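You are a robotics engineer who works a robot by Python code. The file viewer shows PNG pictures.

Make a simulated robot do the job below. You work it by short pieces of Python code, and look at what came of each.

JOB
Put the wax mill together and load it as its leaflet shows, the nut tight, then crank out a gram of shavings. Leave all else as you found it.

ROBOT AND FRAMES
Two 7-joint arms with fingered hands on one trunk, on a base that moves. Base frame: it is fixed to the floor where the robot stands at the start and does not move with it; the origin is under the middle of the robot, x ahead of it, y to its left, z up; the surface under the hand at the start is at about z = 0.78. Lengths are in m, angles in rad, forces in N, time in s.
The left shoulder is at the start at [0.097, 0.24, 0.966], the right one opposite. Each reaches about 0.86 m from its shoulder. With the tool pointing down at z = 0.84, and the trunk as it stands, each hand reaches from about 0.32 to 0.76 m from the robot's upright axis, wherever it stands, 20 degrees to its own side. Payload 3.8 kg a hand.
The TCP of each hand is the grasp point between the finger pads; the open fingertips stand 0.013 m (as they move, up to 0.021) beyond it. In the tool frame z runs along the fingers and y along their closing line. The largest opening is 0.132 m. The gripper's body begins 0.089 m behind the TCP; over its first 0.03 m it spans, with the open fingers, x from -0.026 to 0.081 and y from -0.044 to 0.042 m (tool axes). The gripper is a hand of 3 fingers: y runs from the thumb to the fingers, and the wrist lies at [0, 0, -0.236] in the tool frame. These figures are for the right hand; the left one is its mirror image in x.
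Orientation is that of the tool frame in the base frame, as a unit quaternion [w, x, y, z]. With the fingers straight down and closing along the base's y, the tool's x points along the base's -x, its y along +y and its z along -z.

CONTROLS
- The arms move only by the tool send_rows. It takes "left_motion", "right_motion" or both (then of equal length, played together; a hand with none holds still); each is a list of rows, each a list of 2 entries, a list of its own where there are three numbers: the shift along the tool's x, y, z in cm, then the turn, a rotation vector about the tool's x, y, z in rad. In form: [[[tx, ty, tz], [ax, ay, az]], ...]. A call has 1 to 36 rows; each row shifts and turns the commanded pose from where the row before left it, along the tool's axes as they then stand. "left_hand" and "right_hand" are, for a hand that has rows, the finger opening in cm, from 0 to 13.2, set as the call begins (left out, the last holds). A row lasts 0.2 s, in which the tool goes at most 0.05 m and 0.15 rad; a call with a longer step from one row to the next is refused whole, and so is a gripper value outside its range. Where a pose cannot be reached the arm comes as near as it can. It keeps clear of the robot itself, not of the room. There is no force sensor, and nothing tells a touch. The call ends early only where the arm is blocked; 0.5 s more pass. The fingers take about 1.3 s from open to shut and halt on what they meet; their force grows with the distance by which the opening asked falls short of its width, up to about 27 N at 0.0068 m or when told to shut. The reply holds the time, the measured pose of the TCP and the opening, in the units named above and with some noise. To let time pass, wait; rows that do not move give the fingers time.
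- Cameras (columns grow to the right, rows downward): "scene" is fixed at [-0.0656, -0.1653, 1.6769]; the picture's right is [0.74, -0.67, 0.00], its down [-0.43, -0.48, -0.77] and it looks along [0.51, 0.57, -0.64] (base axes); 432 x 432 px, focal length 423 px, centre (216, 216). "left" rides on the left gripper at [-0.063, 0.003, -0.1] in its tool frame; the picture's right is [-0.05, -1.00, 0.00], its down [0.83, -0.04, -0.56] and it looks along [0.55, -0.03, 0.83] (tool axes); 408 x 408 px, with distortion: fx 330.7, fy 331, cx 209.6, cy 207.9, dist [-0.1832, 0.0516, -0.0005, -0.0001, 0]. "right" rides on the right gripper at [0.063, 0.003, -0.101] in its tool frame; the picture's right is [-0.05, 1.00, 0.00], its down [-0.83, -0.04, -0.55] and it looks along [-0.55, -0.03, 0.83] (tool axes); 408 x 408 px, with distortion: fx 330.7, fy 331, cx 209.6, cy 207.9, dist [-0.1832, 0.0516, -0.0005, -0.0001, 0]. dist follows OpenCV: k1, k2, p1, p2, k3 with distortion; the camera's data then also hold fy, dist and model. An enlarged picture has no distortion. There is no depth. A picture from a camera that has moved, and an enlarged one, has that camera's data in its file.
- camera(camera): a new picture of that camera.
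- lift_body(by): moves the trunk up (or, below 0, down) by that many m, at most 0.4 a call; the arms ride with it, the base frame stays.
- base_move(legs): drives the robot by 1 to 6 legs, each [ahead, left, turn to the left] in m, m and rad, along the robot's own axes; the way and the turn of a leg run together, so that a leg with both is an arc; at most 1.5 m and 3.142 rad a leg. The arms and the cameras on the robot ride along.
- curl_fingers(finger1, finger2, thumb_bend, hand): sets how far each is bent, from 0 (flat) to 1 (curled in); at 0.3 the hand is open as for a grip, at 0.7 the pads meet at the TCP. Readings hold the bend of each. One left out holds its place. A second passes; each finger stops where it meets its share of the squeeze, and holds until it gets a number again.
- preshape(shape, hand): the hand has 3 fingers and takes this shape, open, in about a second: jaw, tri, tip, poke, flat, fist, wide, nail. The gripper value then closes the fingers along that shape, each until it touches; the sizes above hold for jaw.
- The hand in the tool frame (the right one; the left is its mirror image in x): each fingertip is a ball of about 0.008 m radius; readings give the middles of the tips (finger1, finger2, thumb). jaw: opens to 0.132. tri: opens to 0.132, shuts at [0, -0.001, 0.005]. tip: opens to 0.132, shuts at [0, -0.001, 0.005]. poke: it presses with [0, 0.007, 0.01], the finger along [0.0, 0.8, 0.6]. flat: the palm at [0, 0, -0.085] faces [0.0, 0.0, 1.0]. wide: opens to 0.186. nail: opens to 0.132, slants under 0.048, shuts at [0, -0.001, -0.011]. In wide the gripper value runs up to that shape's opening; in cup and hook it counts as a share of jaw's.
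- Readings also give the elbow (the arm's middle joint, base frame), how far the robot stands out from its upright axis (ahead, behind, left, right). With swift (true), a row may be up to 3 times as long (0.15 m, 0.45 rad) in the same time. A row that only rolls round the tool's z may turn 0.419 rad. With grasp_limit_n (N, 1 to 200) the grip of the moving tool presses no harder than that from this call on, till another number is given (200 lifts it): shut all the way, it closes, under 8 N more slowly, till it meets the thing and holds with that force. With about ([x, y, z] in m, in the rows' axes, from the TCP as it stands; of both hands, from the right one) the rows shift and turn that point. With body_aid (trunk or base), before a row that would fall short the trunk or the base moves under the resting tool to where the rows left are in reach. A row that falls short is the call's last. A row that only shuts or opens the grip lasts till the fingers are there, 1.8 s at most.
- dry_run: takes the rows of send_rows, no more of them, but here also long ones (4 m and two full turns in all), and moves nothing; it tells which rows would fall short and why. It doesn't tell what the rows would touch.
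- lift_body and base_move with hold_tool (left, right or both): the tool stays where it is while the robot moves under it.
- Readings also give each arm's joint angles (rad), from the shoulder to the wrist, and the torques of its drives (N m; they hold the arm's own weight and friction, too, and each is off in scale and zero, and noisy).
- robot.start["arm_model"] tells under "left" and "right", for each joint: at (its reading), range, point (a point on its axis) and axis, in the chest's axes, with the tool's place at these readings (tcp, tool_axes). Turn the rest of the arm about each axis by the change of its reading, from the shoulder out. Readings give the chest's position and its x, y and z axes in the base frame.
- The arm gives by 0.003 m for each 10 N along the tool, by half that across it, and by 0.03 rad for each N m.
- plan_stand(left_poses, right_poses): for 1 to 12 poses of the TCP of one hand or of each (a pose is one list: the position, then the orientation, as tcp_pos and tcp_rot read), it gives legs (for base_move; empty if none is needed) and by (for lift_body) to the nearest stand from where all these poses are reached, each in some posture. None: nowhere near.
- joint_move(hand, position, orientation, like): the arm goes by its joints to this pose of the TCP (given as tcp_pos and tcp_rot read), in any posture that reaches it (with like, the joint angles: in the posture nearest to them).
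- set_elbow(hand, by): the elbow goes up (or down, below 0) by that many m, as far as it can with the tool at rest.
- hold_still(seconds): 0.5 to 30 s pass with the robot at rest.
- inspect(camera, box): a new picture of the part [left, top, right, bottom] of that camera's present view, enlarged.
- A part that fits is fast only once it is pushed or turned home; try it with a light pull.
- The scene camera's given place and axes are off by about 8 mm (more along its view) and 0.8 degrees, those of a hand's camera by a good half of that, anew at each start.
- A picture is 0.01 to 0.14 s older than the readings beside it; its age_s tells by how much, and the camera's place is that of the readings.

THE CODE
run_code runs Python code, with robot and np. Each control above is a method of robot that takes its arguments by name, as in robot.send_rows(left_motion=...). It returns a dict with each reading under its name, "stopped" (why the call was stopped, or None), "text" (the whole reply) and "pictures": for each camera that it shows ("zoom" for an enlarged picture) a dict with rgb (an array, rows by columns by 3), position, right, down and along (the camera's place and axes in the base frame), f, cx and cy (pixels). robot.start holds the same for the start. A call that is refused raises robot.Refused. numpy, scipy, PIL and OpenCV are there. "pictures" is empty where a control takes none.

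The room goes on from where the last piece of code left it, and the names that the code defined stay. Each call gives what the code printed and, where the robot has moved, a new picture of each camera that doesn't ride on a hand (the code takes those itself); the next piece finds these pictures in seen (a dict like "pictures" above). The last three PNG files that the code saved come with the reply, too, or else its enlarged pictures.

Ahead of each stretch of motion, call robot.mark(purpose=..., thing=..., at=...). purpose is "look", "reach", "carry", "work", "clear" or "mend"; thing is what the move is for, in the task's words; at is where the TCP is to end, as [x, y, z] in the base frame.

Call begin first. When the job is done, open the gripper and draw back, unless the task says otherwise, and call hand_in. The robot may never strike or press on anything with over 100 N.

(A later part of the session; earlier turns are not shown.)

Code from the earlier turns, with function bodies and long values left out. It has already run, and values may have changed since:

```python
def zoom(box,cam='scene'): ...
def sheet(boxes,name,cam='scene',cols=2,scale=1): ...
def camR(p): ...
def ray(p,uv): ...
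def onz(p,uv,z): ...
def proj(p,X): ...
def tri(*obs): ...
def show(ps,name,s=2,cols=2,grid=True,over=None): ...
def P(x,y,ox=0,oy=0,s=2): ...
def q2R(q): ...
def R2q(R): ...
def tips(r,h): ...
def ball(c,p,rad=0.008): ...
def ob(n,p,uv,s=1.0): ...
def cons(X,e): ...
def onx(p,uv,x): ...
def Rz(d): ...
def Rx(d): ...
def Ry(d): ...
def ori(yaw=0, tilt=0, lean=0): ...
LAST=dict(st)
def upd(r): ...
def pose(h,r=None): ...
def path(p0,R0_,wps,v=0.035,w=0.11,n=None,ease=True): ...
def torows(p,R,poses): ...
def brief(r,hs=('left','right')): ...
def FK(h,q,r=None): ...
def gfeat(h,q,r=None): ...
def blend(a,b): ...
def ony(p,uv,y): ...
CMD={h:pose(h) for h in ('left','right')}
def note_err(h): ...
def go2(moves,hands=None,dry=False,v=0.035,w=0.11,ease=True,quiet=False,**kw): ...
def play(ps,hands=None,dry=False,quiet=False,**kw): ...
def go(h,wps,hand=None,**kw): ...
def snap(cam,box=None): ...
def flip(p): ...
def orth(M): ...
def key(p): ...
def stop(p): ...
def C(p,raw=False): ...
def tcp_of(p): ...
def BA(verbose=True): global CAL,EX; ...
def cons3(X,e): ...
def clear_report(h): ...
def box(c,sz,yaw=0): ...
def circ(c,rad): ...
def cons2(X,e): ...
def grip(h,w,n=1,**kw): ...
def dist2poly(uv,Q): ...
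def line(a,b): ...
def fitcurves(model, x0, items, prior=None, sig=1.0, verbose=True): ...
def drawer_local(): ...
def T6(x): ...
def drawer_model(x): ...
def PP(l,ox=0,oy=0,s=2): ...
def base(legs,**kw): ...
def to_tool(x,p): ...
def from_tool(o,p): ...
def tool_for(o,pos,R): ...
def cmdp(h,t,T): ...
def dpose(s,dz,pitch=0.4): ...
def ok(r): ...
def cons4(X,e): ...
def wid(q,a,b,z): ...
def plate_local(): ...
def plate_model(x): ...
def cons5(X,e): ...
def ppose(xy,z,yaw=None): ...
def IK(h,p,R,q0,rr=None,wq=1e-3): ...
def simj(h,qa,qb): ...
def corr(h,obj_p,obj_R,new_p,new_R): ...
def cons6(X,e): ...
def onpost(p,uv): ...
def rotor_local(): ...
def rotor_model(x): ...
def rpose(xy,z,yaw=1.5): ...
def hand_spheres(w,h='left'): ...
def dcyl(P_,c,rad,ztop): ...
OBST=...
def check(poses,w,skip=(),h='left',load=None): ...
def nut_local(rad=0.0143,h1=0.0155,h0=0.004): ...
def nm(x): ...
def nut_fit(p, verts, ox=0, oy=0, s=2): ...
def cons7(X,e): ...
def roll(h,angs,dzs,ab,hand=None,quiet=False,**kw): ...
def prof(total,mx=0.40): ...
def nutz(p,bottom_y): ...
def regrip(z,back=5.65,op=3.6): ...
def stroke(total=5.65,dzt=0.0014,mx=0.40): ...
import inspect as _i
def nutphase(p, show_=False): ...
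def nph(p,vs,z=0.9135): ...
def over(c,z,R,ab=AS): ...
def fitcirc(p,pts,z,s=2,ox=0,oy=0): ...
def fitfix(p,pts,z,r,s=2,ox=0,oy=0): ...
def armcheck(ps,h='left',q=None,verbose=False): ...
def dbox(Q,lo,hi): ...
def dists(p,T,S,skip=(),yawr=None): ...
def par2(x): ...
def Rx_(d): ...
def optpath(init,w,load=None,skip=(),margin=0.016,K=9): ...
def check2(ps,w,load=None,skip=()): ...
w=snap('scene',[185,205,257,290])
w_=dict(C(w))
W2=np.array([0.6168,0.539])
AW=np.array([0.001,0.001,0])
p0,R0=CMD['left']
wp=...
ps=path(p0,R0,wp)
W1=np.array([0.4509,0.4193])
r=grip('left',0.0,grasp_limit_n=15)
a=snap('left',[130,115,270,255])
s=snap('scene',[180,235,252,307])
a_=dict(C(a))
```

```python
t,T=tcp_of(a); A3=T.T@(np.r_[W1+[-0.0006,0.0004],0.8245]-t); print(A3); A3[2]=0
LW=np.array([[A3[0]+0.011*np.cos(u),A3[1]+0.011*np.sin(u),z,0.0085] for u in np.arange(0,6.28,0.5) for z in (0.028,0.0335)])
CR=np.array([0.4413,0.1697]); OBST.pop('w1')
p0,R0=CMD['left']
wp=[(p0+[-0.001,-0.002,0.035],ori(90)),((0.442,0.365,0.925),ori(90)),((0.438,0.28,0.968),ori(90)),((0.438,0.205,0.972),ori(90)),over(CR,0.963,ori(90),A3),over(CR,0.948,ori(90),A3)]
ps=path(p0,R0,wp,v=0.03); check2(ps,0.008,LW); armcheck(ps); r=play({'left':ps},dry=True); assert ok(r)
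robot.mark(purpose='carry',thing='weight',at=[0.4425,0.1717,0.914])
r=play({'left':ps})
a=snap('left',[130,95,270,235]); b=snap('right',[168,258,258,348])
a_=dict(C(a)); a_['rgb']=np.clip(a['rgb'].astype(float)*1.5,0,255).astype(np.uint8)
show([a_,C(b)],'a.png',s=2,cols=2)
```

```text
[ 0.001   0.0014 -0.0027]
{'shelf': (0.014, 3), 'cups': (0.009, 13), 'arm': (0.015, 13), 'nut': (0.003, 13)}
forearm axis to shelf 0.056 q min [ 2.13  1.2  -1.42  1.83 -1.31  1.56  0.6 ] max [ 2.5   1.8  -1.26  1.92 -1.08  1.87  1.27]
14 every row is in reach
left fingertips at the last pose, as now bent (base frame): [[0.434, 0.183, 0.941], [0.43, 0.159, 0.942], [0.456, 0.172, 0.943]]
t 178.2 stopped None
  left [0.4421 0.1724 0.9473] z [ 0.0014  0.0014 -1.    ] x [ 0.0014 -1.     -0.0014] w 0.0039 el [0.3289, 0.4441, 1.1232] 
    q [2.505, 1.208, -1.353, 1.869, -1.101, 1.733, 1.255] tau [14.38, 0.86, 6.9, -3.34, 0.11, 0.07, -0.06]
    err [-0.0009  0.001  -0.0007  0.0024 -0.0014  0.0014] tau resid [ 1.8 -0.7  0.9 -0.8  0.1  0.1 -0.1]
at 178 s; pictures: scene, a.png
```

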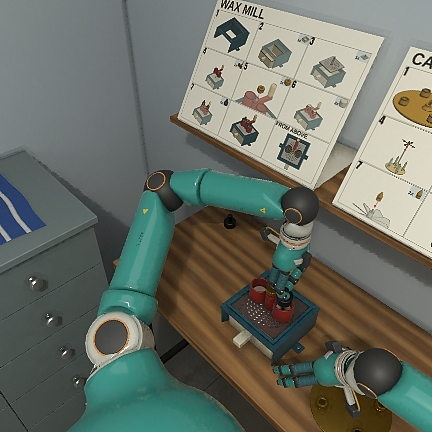

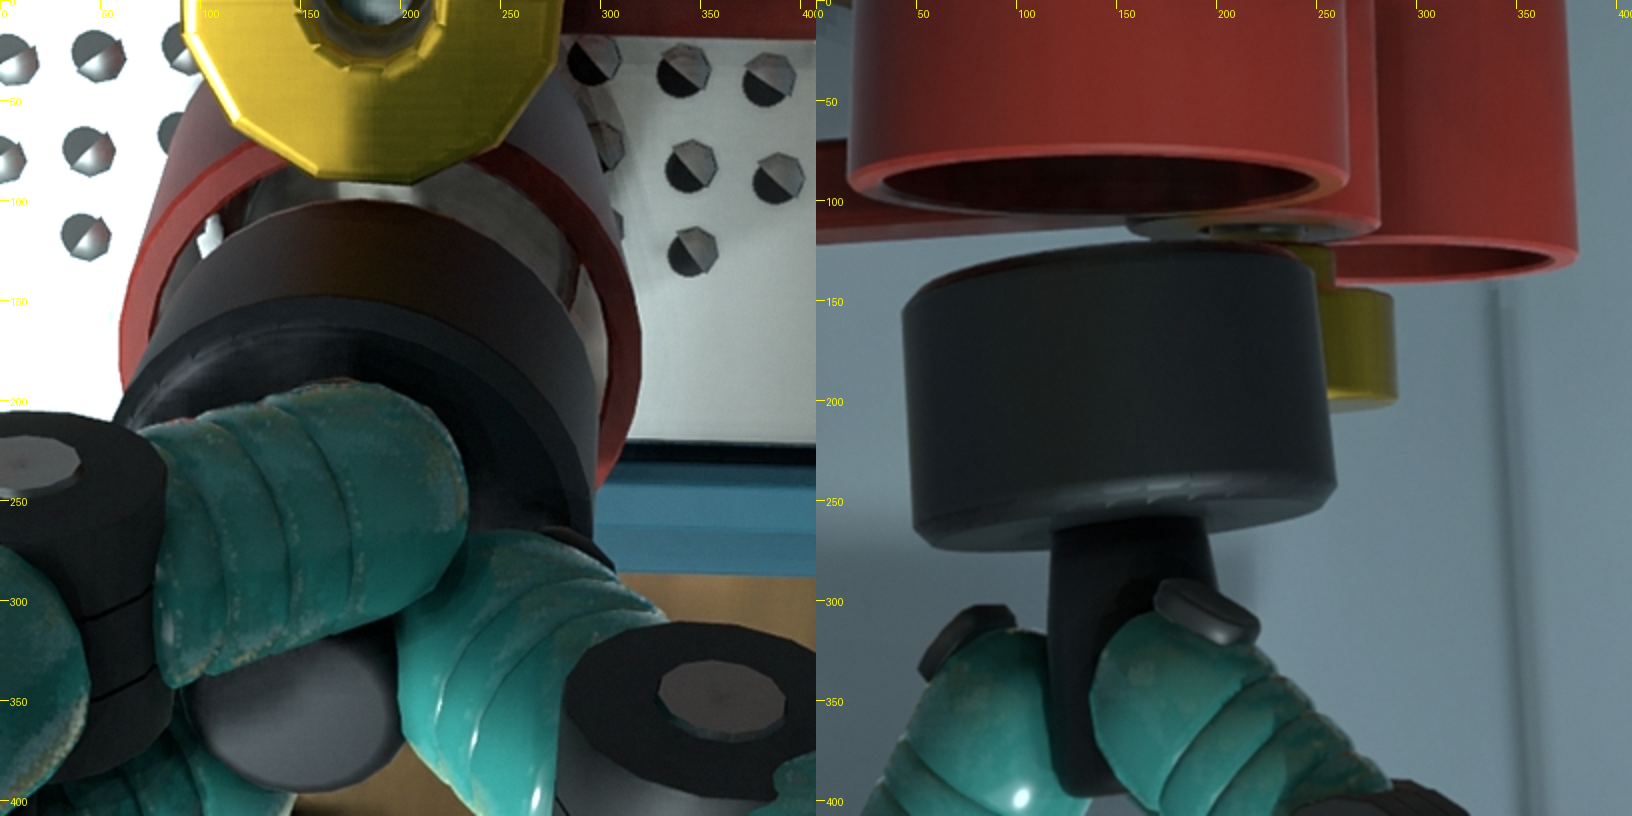

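```python
print('cup out',fitfix(a,[(120,345),(135,270),(175,205),(225,160),(530,165),(585,220),(625,285),(641,355),(632,420)],0.896,0.0232))
print('cup in',fitfix(a,[(149,330),(160,272),(195,222),(250,180),(520,190),(565,235),(598,290),(610,355)],0.8965,0.0205))
for z in (0.9055,0.907): print('w bottom',fitfix(a,[(160,300),(200,255),(270,215),(365,199),(450,213),(520,255),(565,310)],z,0.019))
print(LAST['left_fingertips'])
```

```text
cup out (array([0.441 , 0.1705]), 'free', array([0.441 , 0.1703]), np.float64(0.0234))
cup in (array([0.4409, 0.1713]), 'free', array([0.4409, 0.1709]), np.float64(0.0208))
w bottom (array([0.4399, 0.1713]), 'free', array([0.4399, 0.1702]), np.float64(0.0199))
w bottom (array([0.4399, 0.1718]), 'free', array([0.44  , 0.1709]), np.float64(0.0197))
[[-0.0118, 0.0035, 0.0025], [0.0125, 0.0137, 0.006], [-0.0001, -0.0072, 0.0022]]
at 178 s; pictures: none, as the robot has not moved
```

```python
p0,R0=CMD['left']
robot.mark(purpose='carry',thing='weight',at=[0.4435,0.171,0.915])
d=np.array([0.0012,-0.0006,0])
play({'left':[(p0+d*0.8+[0,0,-0.0025],R0),(p0+d+[0,0,-0.007],R0),(p0+d+[0,0,-0.012],R0),(p0+d*1.2+[0,0,-0.015],R0)]})
a=snap('left',[130,95,270,235]); b=snap('right',[168,258,258,348])
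a_=dict(C(a)); a_['rgb']=np.clip(a['rgb'].astype(float)*1.5,0,255).astype(np.uint8)
show([a_,C(b)],'a.png',s=2,cols=2); print(LAST['left_fingertips'])
```

```text
t 179.3 stopped None
  left [0.4445 0.1714 0.9317] z [ 0.0014  0.0014 -1.    ] x [ 0.0014 -1.     -0.0014] w 0.0046 el [0.3274, 0.4405, 1.1184] 
    q [2.478, 1.208, -1.36, 1.89, -1.124, 1.707, 1.262] tau [13.93, 1.19, 6.11, -3.39, 0.0, -0.07, 0.0]
    err [ 0.0001  0.0007 -0.0013  0.0024 -0.0014  0.0014] tau resid [ 1.3 -0.5  0.  -0.9  0.  -0.1  0. ]
[[-0.0118, 0.0035, 0.0025], [0.0121, 0.013, 0.0049], [-0.0001, -0.0072, 0.0022]]
at 179 s; pictures: scene, a.png
```

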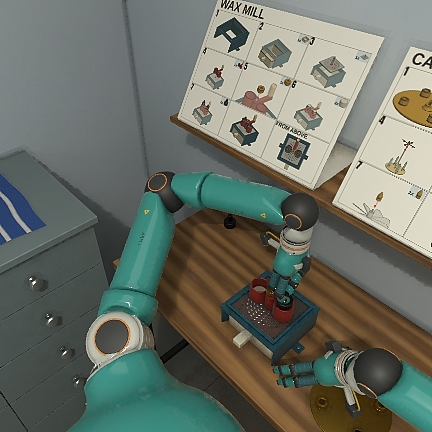

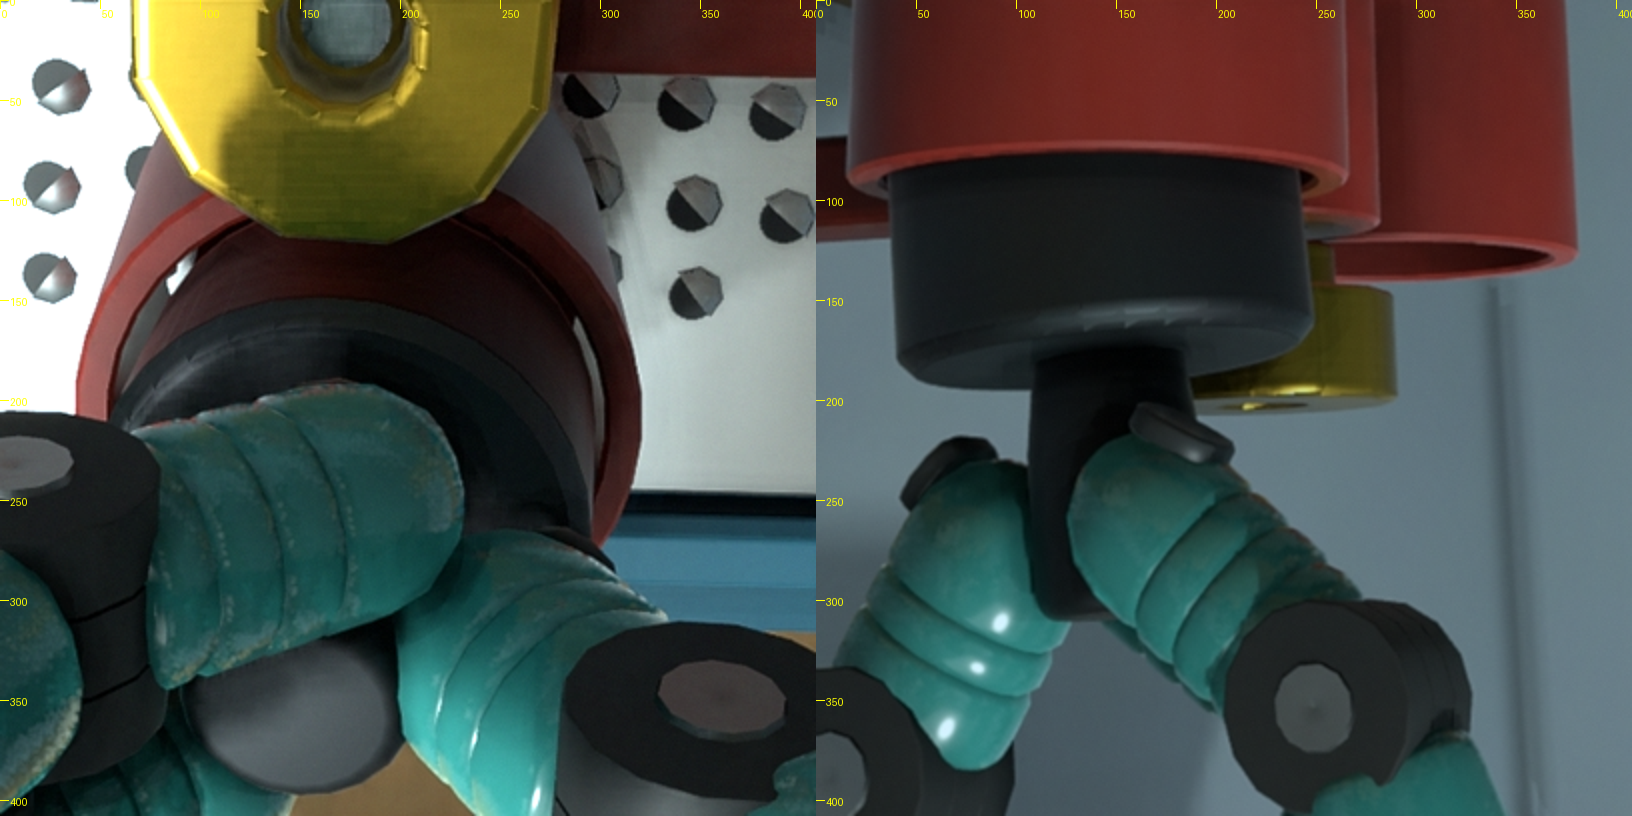

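```python
p0,R0=CMD['left']
robot.mark(purpose='carry',thing='weight',at=[0.4435,0.171,0.916])
cw=p0+R0@np.array([0.0012,0.0025,0])
ps=[]
for yw,dz in ((94,0.002),(101,0.006),(107,0.011),(110,0.015),(110,0.0168)):
    R=Rz(yw-90)@R0; ps.append((cw-R@np.array([0.0012,0.0025,0])-[0,0,dz],R))
play({'left':ps})
b=snap('right',[168,258,258,348])
robot.mark(purpose='clear',thing='weight',at=[0.4435,0.171,0.916])
grip('left',3.0,quiet=True,grasp_limit_n=200)
a=snap('left',[130,95,270,235]); b2=snap('right',[168,258,258,348])
a_=dict(C(a)); a_['rgb']=np.clip(a['rgb'].astype(float)*1.5,0,255).astype(np.uint8)
show([a_,C(b),C(b2)],'a.png',s=1.5,cols=3); print(LAST['left_fingertips'])
```

```text
t 180.6 stopped None
  left [0.4443 0.1721 0.9161] z [ 0.0007  0.0044 -1.    ] x [ 0.3412 -0.94   -0.0039] w 0.0038 el [0.3283, 0.4431, 1.1134] 
    q [2.473, 1.216, -1.4, 1.92, -1.14, 1.662, 1.609] tau [13.27, 1.35, 6.35, -3.23, -0.03, -0.12, -0.05]
    err [ 0.0005  0.0006 -0.0001  0.0054 -0.0003 -0.0009] tau resid [ 0.7 -0.3  0.2 -0.8 -0.  -0.1 -0. ]
[[-0.0118, 0.024, 0.0056], [0.0127, 0.0226, 0.0051], [-0.0008, -0.0239, 0.0037]]
at 182 s; pictures: scene, a.png
```

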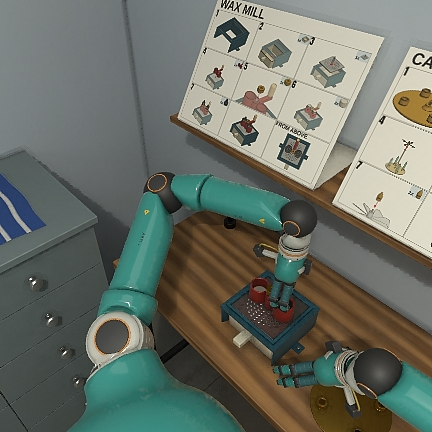

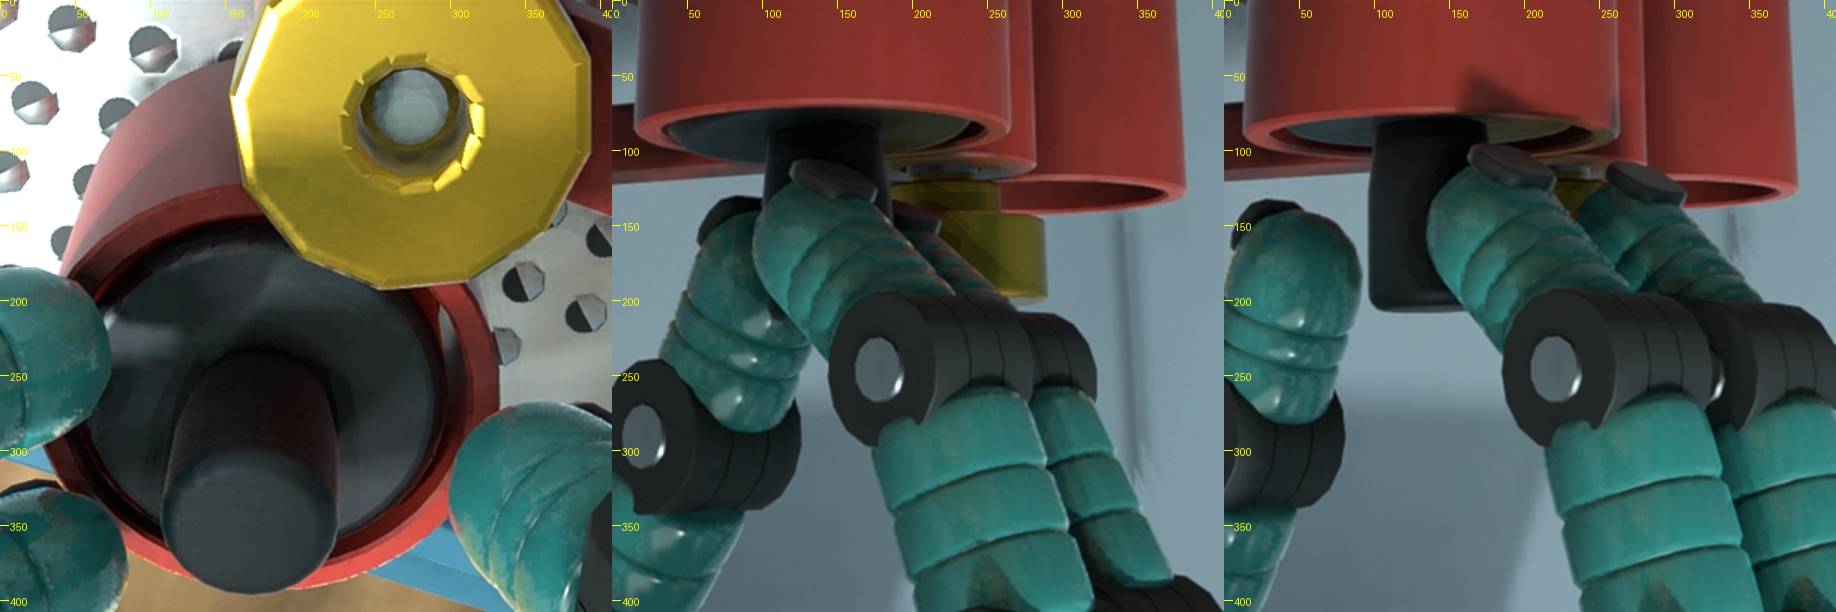

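```python
b=snap('right'); s=snap('scene',[130,80,290,240])
br=lambda y:np.array([(0.70,y,1.065),(0.70,y,1.148),(0.56,y,1.148),(0.70,y,1.065)])
show([C(b),C(s)],'a.png',s=2,over=[br(0.565),br(0.616)])
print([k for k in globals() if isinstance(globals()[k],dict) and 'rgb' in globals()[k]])
```

```text
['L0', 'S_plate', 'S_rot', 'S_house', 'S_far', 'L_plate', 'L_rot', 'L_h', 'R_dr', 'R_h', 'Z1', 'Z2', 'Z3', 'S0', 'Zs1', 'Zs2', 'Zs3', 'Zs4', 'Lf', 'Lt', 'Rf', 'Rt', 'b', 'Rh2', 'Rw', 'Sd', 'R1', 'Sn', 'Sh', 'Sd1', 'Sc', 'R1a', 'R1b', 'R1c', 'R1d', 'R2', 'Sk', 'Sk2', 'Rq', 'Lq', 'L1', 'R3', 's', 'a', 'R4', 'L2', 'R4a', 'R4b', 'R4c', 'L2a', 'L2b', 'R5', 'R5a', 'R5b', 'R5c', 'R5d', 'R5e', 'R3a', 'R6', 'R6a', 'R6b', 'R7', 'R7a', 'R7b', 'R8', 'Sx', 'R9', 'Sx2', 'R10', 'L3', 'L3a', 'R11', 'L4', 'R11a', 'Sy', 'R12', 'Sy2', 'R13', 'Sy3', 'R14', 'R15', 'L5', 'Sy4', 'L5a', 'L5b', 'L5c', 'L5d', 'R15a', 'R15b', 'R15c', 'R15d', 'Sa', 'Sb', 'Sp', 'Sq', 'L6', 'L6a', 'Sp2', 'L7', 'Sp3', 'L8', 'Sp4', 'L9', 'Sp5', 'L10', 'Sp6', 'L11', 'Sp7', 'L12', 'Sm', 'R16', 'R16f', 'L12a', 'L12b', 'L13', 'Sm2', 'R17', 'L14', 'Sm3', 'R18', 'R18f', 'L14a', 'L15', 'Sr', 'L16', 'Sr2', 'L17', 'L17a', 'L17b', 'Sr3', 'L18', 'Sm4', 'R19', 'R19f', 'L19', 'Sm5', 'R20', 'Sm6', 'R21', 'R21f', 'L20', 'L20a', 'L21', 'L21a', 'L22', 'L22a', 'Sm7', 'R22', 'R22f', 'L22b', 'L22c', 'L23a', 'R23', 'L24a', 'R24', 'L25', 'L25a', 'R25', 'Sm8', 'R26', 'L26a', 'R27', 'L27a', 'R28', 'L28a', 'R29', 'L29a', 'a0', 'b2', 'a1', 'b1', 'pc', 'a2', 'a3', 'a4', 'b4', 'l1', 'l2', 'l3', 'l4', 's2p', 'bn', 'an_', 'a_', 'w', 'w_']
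at 182 s; pictures: a.png
```

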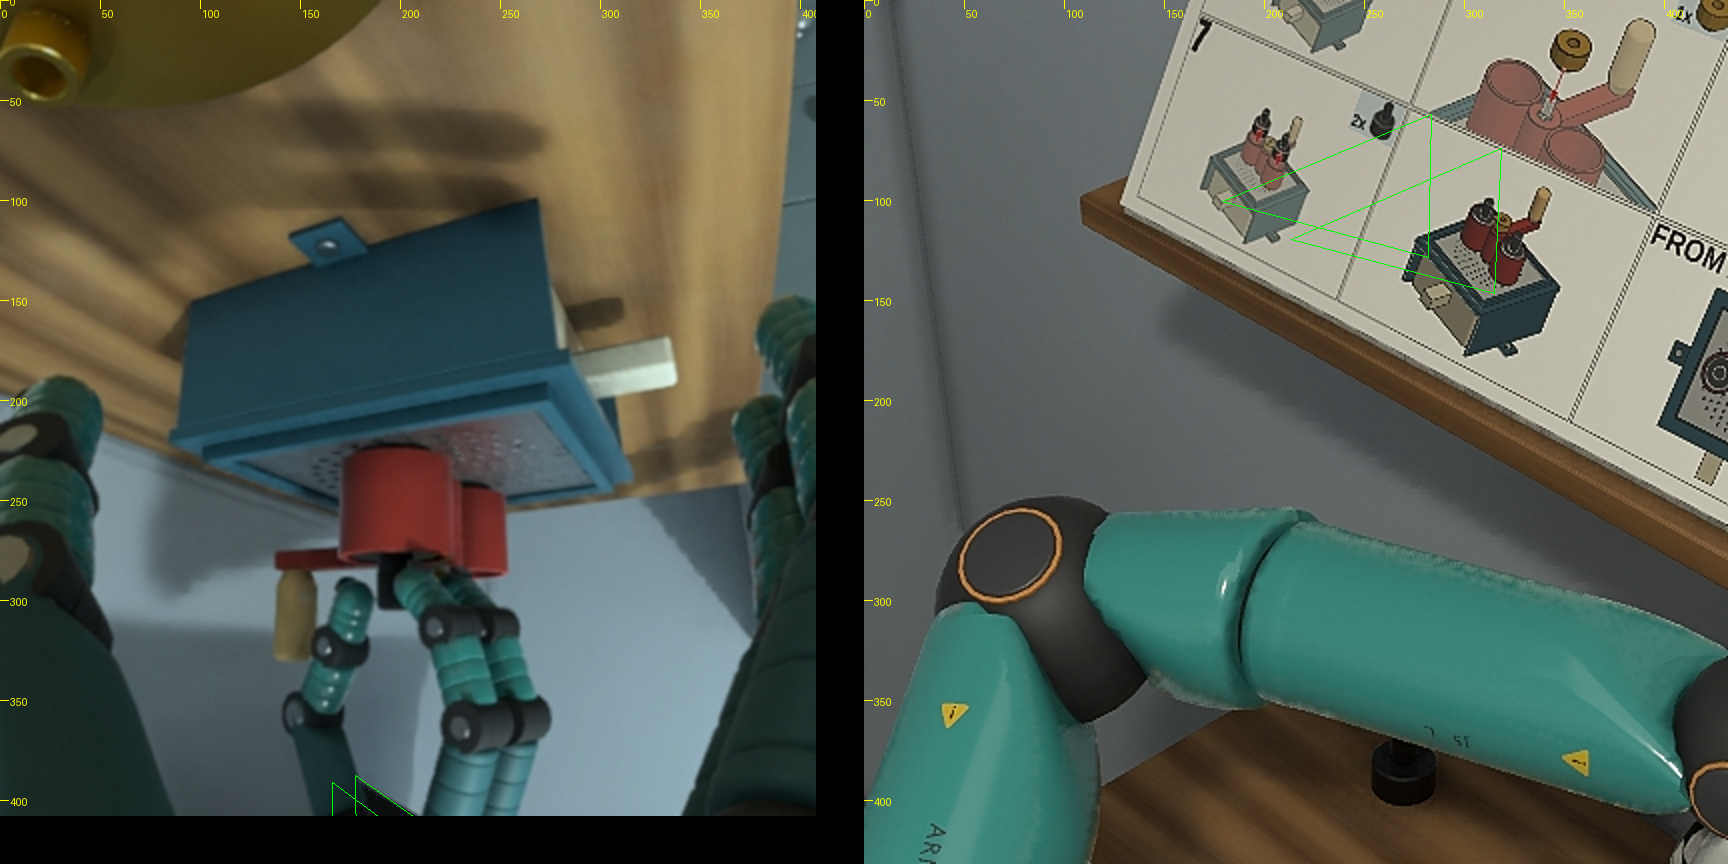

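```python
src=_i.getsource(dists).replace('0.565','0.616'); exec(src)
OBST['wR']=((0.4415,0.1697),0.008,0.917)
AW=np.array([0.0,0.001,0])
p0,R0=CMD['left']
init=[(0.442,0.173,0.942,108,0,0),(0.44,0.29,0.94,100,4,0),(0.49,0.40,0.89,95,14,0),(0.56,0.49,0.86,92,8,0),(0.6178,0.539,0.851,90,0,0)]
Y=optpath(init,0.032,skip=('w2',),K=7,margin=0.018); print(Y.round(3))
wp=[par2(x) for x in Y[:-1]]+[over(W2,0.851,ori(90),AW)]
ps=path(p0,R0,wp,v=0.04); check2(ps,0.032); qs=armcheck(ps); print(FK('left',qs[-1])[2][3]); r=play({'left':ps},dry=True); assert ok(r)
```

```text
[[  0.442   0.173   0.942 108.      0.      0.   ]
 [  0.447   0.243   0.945 104.018   3.958  -0.369]
 [  0.461   0.308   0.921 100.422   8.075  -0.329]
 [  0.484   0.369   0.887  97.263  11.019  -0.162]
 [  0.518   0.428   0.857  94.538  11.222  -0.021]
 [  0.565   0.484   0.846  92.169   6.745   0.017]
 [  0.618   0.539   0.851  90.     -0.      0.   ]]
{'shelf': (0.019, 13), 'wall': (0.023, 13), 'knob': (0.02, 0), 'cups': (0.017, 4), 'arm': (0.026, 0), 'w2': (0.011, 11), 'nut': (0.016, 2), 'wR': (0.01, 0)}
forearm axis to shelf 0.061 q min [ 2.18  1.22 -1.53  0.68 -1.4   1.45 -0.12] max [ 2.51  1.76 -1.36  2.01 -1.11  1.72  1.59]
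[0.3284 0.4755 1.0496]
14 every row is in reach
left fingertips at the last pose, as now bent (base frame): [[0.593, 0.552, 0.845], [0.594, 0.528, 0.845], [0.641, 0.54, 0.846]]
at 182 s; pictures: scene
```

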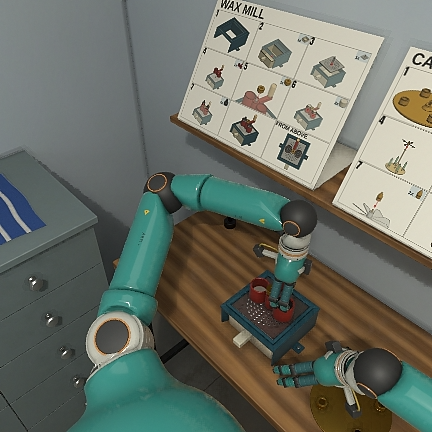

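```python
robot.mark(purpose='reach',thing='weight',at=[0.6168,0.539,0.823])
r=play({'left':ps},{'left':3.3})
a=snap('left',[120,80,280,240]); s=snap('scene',[195,180,267,252])
a_=dict(C(a)); a_['rgb']=np.clip(a['rgb'].astype(float)*1.5,0,255).astype(np.uint8)
show([a_,C(s)],'a.png',s=2,over=[circ(np.r_[W2,z],r_) for z,r_ in ((0.8245,0.0075),(0.8015,0.019),(0.7804,0.019))]); print(tcp_of(a)[0],CMD['left'][0])
```

```text
t 185.3 stopped None
  left [0.6167 0.5415 0.8508] z [-0.0014 -0.0042 -1.    ] x [ 0.0028 -1.      0.0042] w 0.0346 el [0.3275, 0.4784, 1.0482] 
    q [2.194, 1.29, -1.527, 0.679, -1.368, 1.682, -0.12] tau [15.21, 2.85, 3.43, -2.08, -0.08, -0.06, 0.06]
    err [-0.0014  0.0018 -0.0002 -0.0032  0.0014  0.0028] tau resid [ 0.6 -0.5 -0.7 -1.  -0.1 -0.1  0.1]
[0.6168 0.5413 0.8515] [0.6181 0.5397 0.851 ]
at 185 s; pictures: scene, a.png
```

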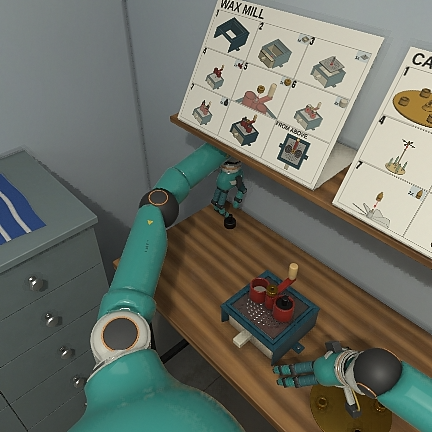

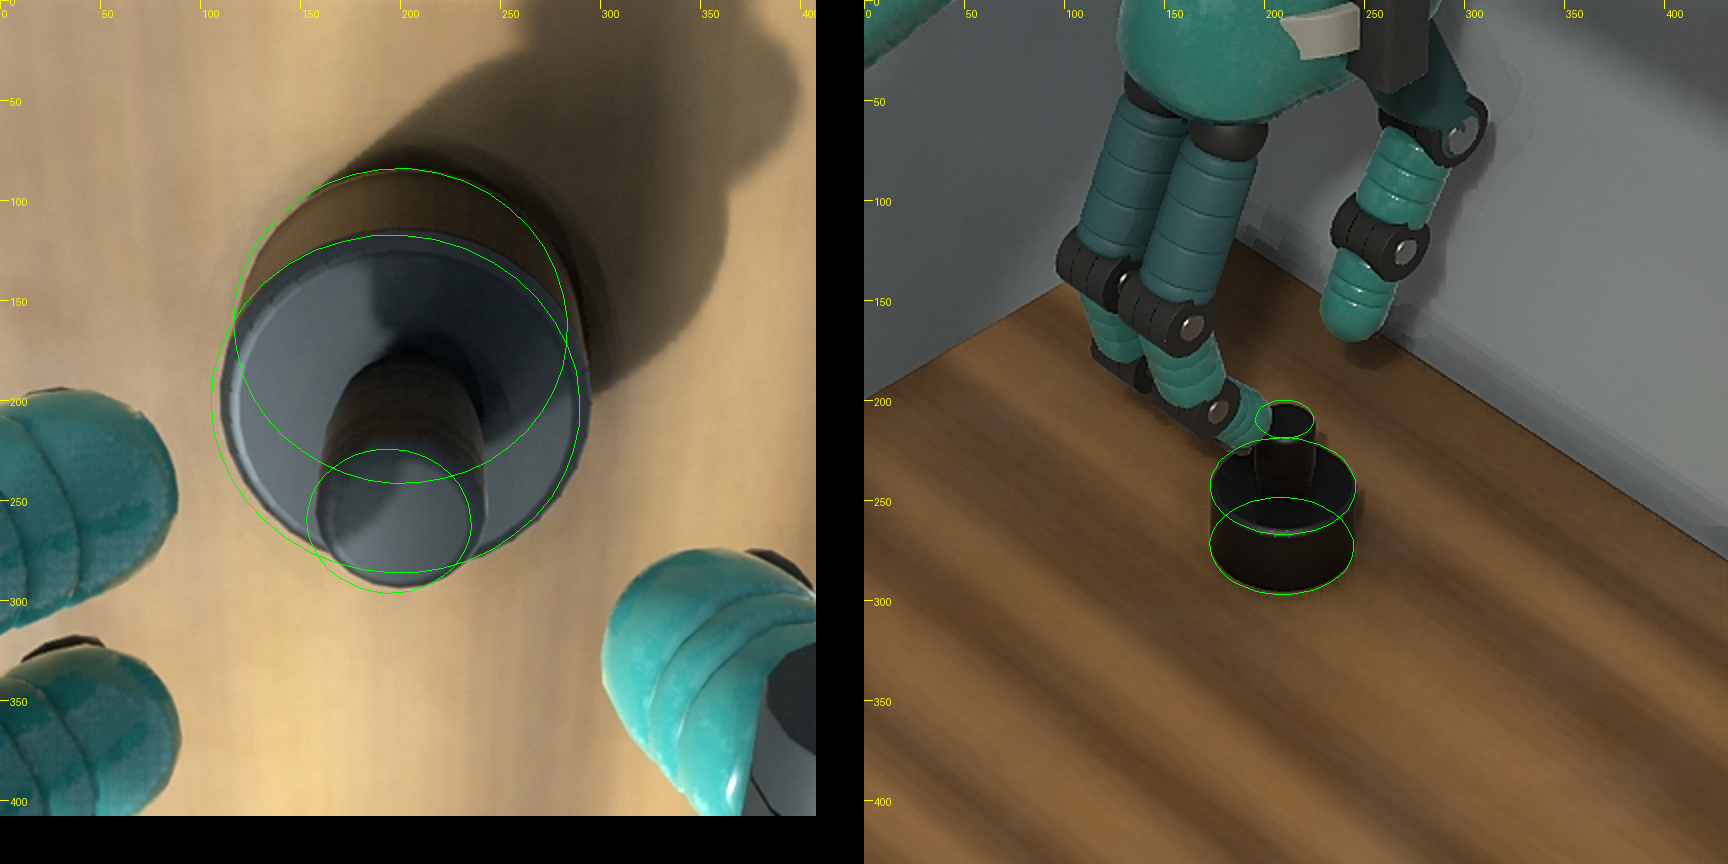

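```python
p0,R0=CMD['left']
robot.mark(purpose='reach',thing='weight',at=[0.6188,0.539,0.823])
go('left',[(p0+[0.0018,-0.0021,-0.012],R0),(p0+[0.0018,-0.0021,-0.0285],R0)],v=0.014)
a0=snap('left',[130,115,270,255])
r=grip('left',0.0,grasp_limit_n=9)
print(LAST['left_fingertips'],LAST['left_grip_width'])
a=snap('left',[130,115,270,255])
def br_(a,k=1.5):
    a_=dict(C(a)); a_['rgb']=np.clip(a['rgb'].astype(float)*k,0,255).astype(np.uint8); return a_
W2=np.array([0.6178,0.5392])
show([br_(a0),br_(a)],'a.png',s=2,over=[circ(np.r_[W2,z],r_) for z,r_ in ((0.8245,0.0075),(0.8015,0.019),(0.7804,0.019))])
```

```text
t 186.6 stopped None
  left [0.6194 0.5382 0.8209] z [ 0.0014  0.0014 -1.    ] x [ 0.0057 -1.     -0.0014] w 0.0346 el [0.3257, 0.4809, 1.038] 
    q [2.135, 1.3, -1.518, 0.735, -1.356, 1.621, -0.087] tau [15.22, 3.36, 4.13, -1.94, 0.05, -0.13, 0.02]
    err [-0.0005  0.0006 -0.0016  0.0024 -0.0014  0.0057] tau resid [ 0.6 -0.7 -0.3 -0.7  0.1 -0.1  0. ]
t 188.3 stopped None
  left [0.6195 0.538  0.8212] z [ 0.0028  0.     -1.    ] x [ 0.0028 -1.      0.    ] w 0.0059 el [0.324, 0.4806, 1.0369] 
    q [2.136, 1.3, -1.518, 0.735, -1.356, 1.621, -0.087] tau [14.99, 3.57, 4.24, -2.11, -0.09, -0.04, -0.08]
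    err [-0.0004  0.0004 -0.0013  0.001  -0.0028  0.0028] tau resid [ 0.4 -0.5 -0.2 -0.9 -0.1 -0.  -0.1]
[[-0.0125, 0.0119, 0.0049], [0.0113, 0.0077, 0.0056], [-0.0002, -0.0133, 0.0042]] 0.0059
at 188 s; pictures: scene, a.png
```

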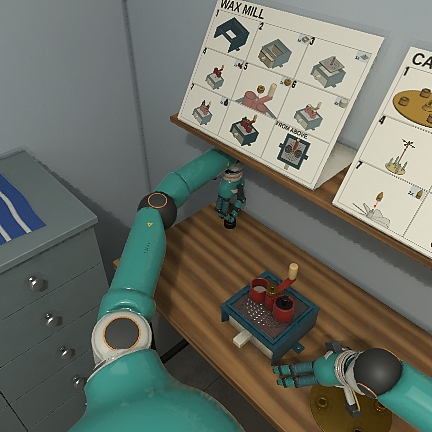

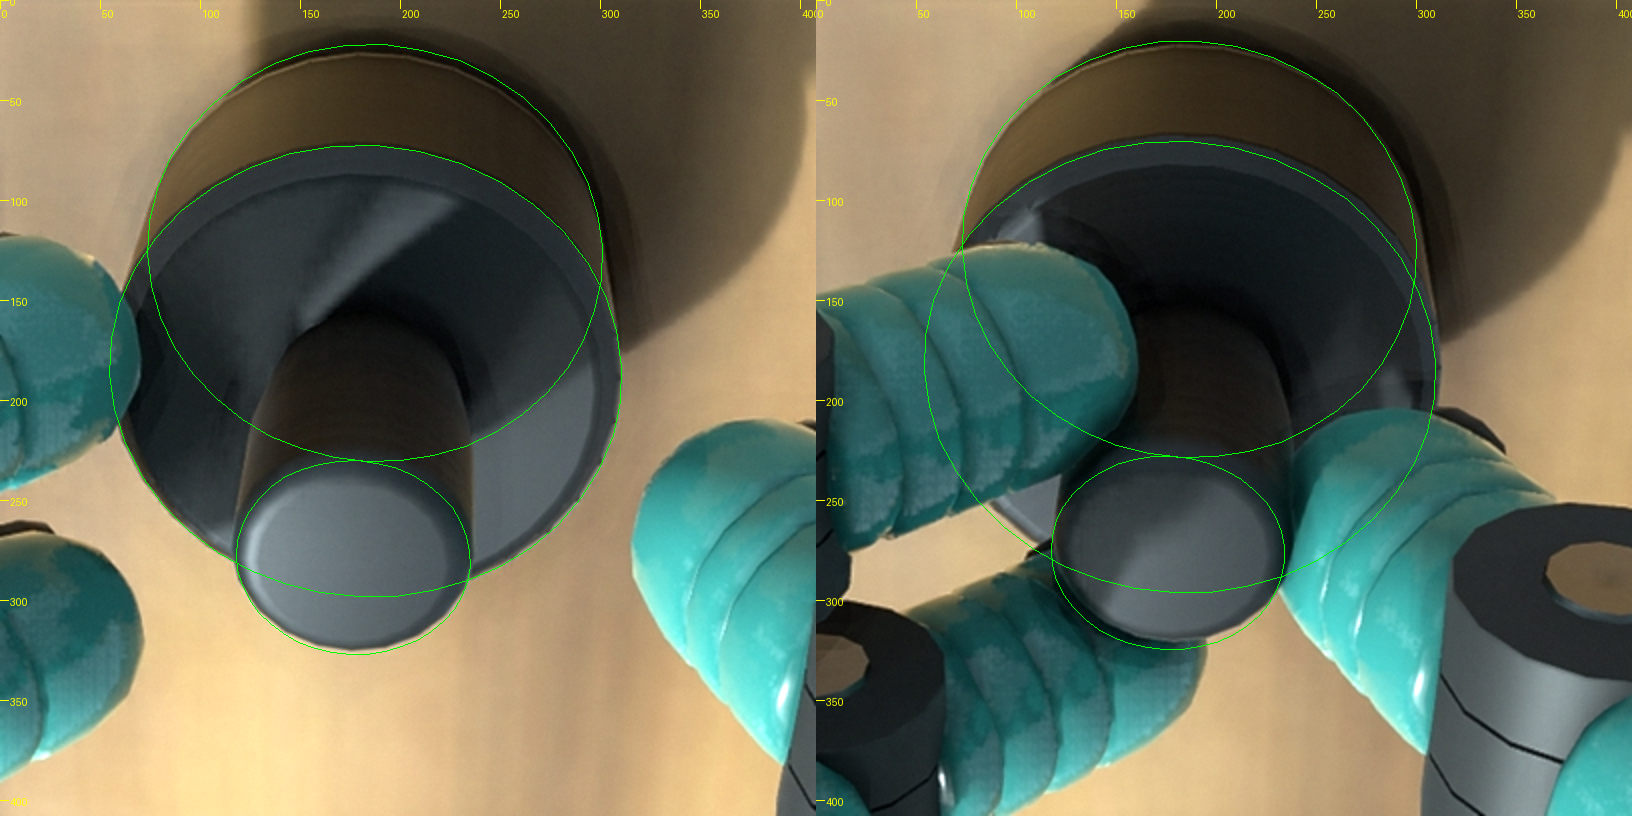

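```python
t,T=tcp_of(a); A4=T.T@(np.r_[W2+[0.0002,0.0004],0.8245]-t); print(A4); A4[2]=0
OBST.pop('w2'); CL=np.array([0.4400,0.2441])
p0,R0=CMD['left']
init=[(0.615,0.535,0.843,90,1,0),(0.56,0.48,0.85,87,6,0),(0.49,0.40,0.885,82,10,0),(0.447,0.32,0.94,76,5,0),(0.4405,0.2435,0.958,72,0,0)]
Y=optpath(init,0.008,load=LW,K=7,margin=0.017); print(Y.round(3))
wp=[par2(x) for x in Y[:-1]]+[over(CL,0.959,ori(72),A4),over(CL,0.948,ori(72),A4)]
ps=path(p0,R0,wp,v=0.033); check2(ps,0.008,LW); armcheck(ps); print('lowest bottom',min((p+R@[0,0,0.042])[2] for p,R in ps[2:])); r=play({'left':ps},dry=True); assert ok(r)
```

```text
[-0.0023  0.0012 -0.0028]
[[ 0.615  0.535  0.843 90.     1.     0.   ]
 [ 0.569  0.486  0.847 87.008  8.295 -0.036]
 [ 0.528  0.437  0.859 84.015 13.451 -0.089]
 [ 0.497  0.388  0.888 81.021 13.874 -0.185]
 [ 0.475  0.34   0.922 78.022 10.574 -0.27 ]
 [ 0.457  0.292  0.95  75.018  5.411 -0.27 ]
 [ 0.44   0.243  0.958 72.     0.     0.   ]]
{'shelf': (0.022, 14), 'wall': (0.028, 0), 'cups': (0.009, 14), 'arm': (0.015, 14), 'nut': (0.003, 14)}
forearm axis to shelf 0.064 q min [ 2.16  1.31 -1.52  0.74 -1.42  1.42 -0.09] max [ 2.48  1.78 -1.32  1.98 -1.09  1.81  0.8 ]
lowest bottom 0.8038631722828441
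15 every row is in reach
left fingertips at the last pose, as now bent (base frame): [[0.433, 0.258, 0.942], [0.43, 0.233, 0.942], [0.453, 0.239, 0.943]]
at 188 s; pictures: scene
```

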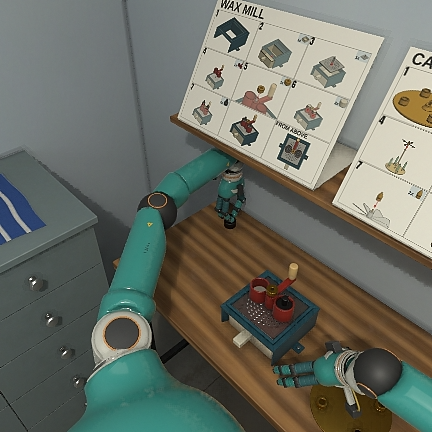

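```python
robot.mark(purpose='carry',thing='weight',at=[0.440,0.2425,0.915])
r=play({'left':ps})
a=snap('left',[130,85,270,225]); b=snap('right',[196,275,276,355])
show([br_(a),C(b)],'a.png',s=2,cols=2); print(LAST['left_fingertips'])
```

```text
t 191.8 stopped None
  left [0.4402 0.2423 0.9476] z [-0.0032 -0.0024 -1.    ] x [-0.3033 -0.9529  0.0032] w 0.0038 el [0.2881, 0.4875, 1.1097] 
    q [2.482, 1.403, -1.354, 1.918, -1.101, 1.772, 0.799] tau [13.2, 0.5, 6.37, -3.85, 0.06, -0.03, -0.07]
    err [-0.0005  0.0001 -0.0004 -0.0014  0.0032  0.006 ] tau resid [ 1.9 -0.2  0.5 -1.3  0.1 -0.  -0.1]
[[-0.0122, 0.0131, 0.0064], [0.013, 0.0053, 0.0051], [0.0002, -0.0111, 0.004]]
at 192 s; pictures: scene, a.png
```

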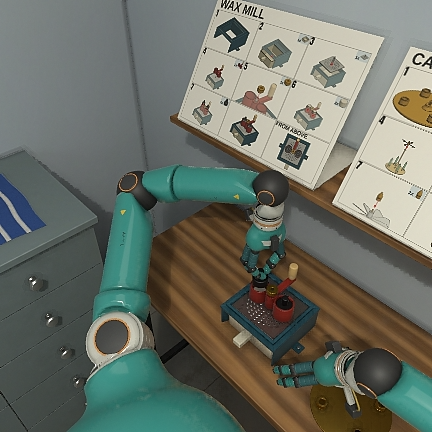

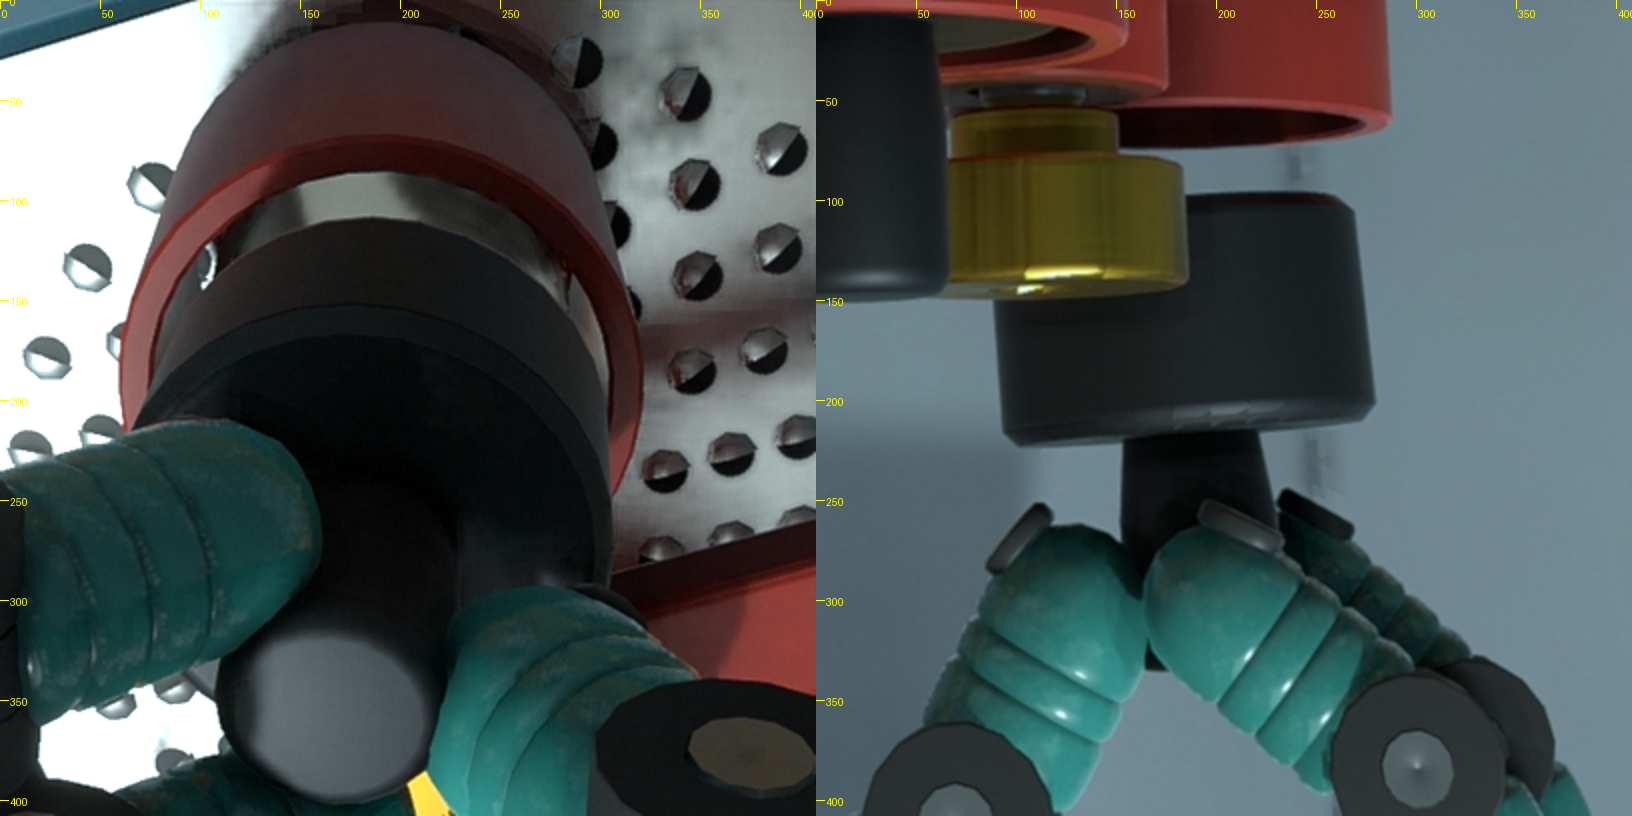

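```python
co=fitfix(a,[(120,370),(135,285),(175,220),(240,168),(310,142),(385,134),(470,148),(540,188),(605,255),(640,340),(640,420)],0.896,0.0232); print('cup out',co)
ci=fitfix(a,[(149,365),(165,290),(200,240),(255,198),(320,176),(385,171),(460,184),(525,222),(580,280),(610,350)],0.8965,0.0205); print('cup in',ci)
wb=fitfix(a,[(175,315),(215,270),(280,235),(370,217),(450,232),(520,272),(565,322)],0.9062,0.019); print('w bottom',wb)
d=np.r_[(co[0]+ci[0])/2-wb[0],0]; print(d)
```

```text
cup out (array([0.4396, 0.2442]), 'free', array([0.4395, 0.244 ]), np.float64(0.0234))
cup in (array([0.4394, 0.2442]), 'free', array([0.4393, 0.2437]), np.float64(0.0209))
w bottom (array([0.4393, 0.2449]), 'free', array([0.4392, 0.2445]), np.float64(0.0193))
[ 0.0002 -0.0007  0.    ]
at 192 s; pictures: none, as the robot has not moved
```

```python
p0,R0=CMD['left']
d=np.array([0.0004,-0.0007,0])
robot.mark(purpose='carry',thing='weight',at=[0.4405,0.242,0.915])
play({'left':[(p0+d*0.8+[0,0,-0.0025],R0),(p0+d+[0,0,-0.007],R0),(p0+d+[0,0,-0.012],R0),(p0+d+[0.0002,0,-0.015],R0)]})
a=snap('left',[130,85,270,225]); b=snap('right',[196,275,276,355])
show([br_(a),C(b)],'a.png',s=2,cols=2); print(LAST['left_fingertips'])
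```

```text
t 192.8 stopped None
  left [0.4418 0.2425 0.9323] z [-0.0032 -0.0024 -1.    ] x [-0.306  -0.952   0.0032] w 0.004 el [0.2875, 0.4909, 1.1056] 
    q [2.45, 1.408, -1.361, 1.944, -1.122, 1.738, 0.805] tau [12.57, 0.29, 6.38, -3.16, -0.04, -0.17, 0.0]
    err [ 0.0005  0.001  -0.0007 -0.0014  0.0032  0.0032] tau resid [ 1.2 -0.6  0.4 -0.7 -0.  -0.2  0. ]
[[-0.0119, 0.0118, 0.005], [0.013, 0.0053, 0.0051], [0.0002, -0.0111, 0.004]]
at 193 s; pictures: scene, a.png
```

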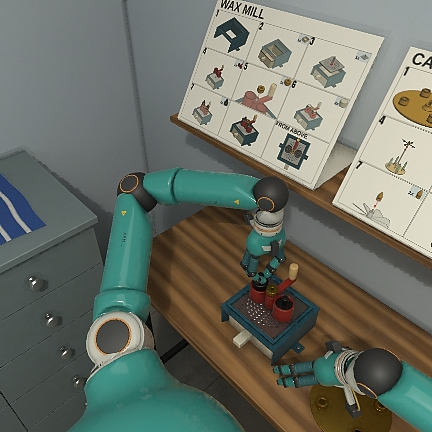

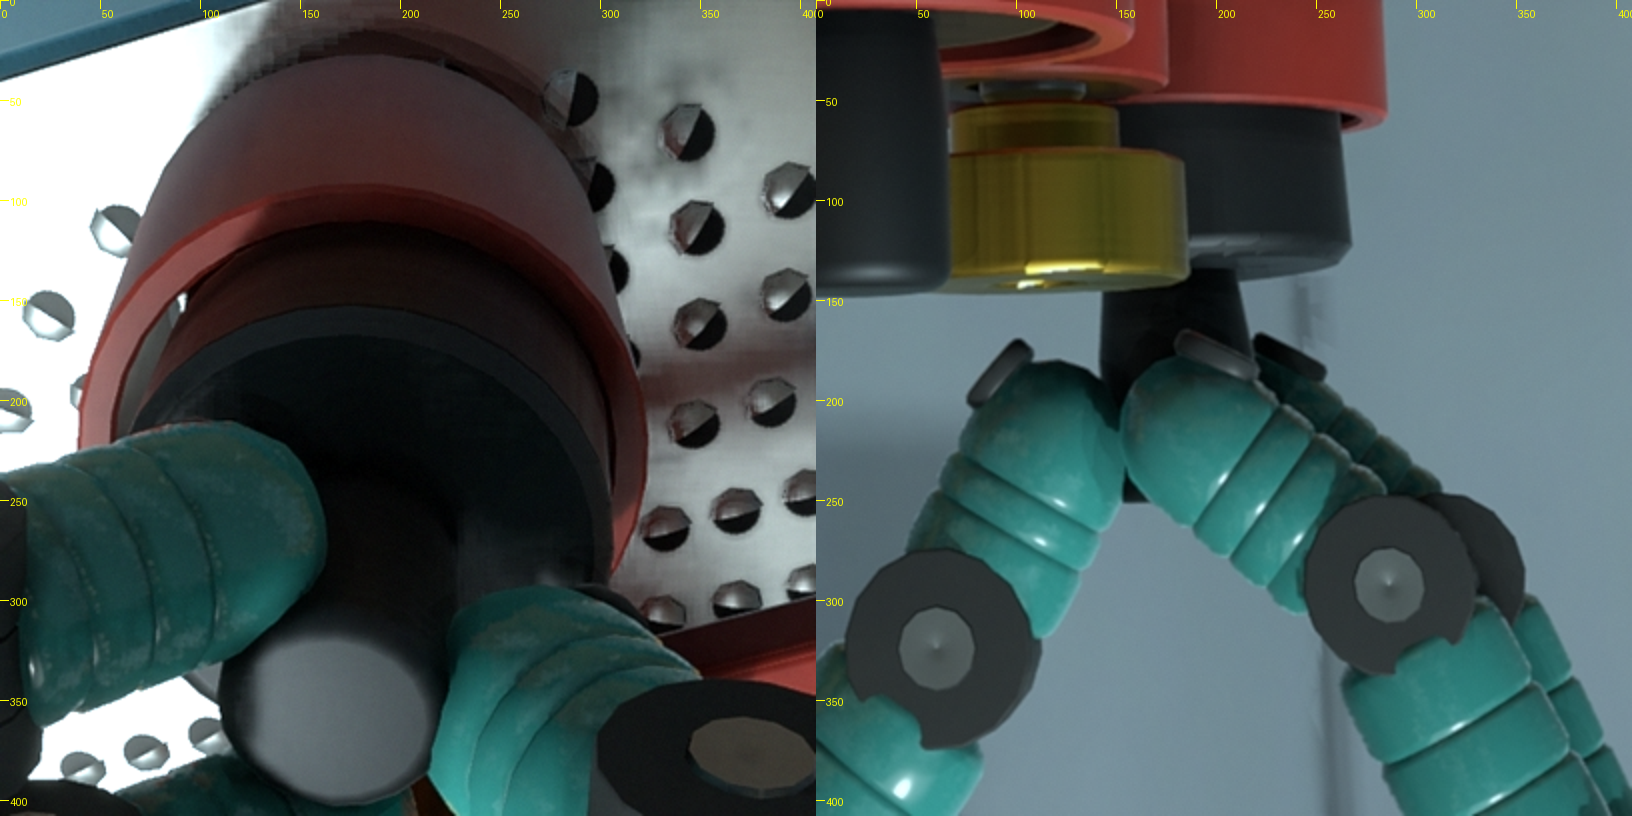

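```python
p0,R0=CMD['left']
robot.mark(purpose='carry',thing='weight',at=[0.441,0.242,0.9155])
d=np.array([-0.0004,0,0])
play({'left':[(p0+d*0.5+[0,0,-0.002],R0),(p0+d+[0,0,-0.007],R0),(p0+d+[0,0,-0.012],R0),(p0+d+[0,0,-0.0158],R0),(p0+d+[0,0,-0.0176],R0)]})
robot.mark(purpose='clear',thing='weight',at=[0.441,0.242,0.9155])
grip('left',3.4,quiet=True,grasp_limit_n=200)
a=snap('left',[130,95,270,235]); b=snap('right',[172,255,262,345]); af=snap('left')
show([br_(a),C(b),C(af)],'a.png',s=1.5,cols=3); print(LAST['left_fingertips'])
```

```text
t 194.1 stopped None
  left [0.4408 0.2425 0.9153] z [-0.002 -0.004 -1.   ] x [-0.3033 -0.9529  0.0044] w 0.0037 el [0.2888, 0.4954, 1.1006] 
    q [2.419, 1.417, -1.367, 1.976, -1.147, 1.703, 0.813] tau [10.94, 0.04, 5.36, -3.15, 0.1, -0.1, -0.07]
    err [-0.0001  0.001  -0.0001 -0.003   0.0021  0.006 ] tau resid [-0.4 -1.  -0.7 -0.8  0.1 -0.1 -0.1]
[[-0.0122, 0.026, 0.0049], [0.0117, 0.0258, 0.0052], [0.0005, -0.0257, 0.0042]]
at 195 s; pictures: scene, a.png
```

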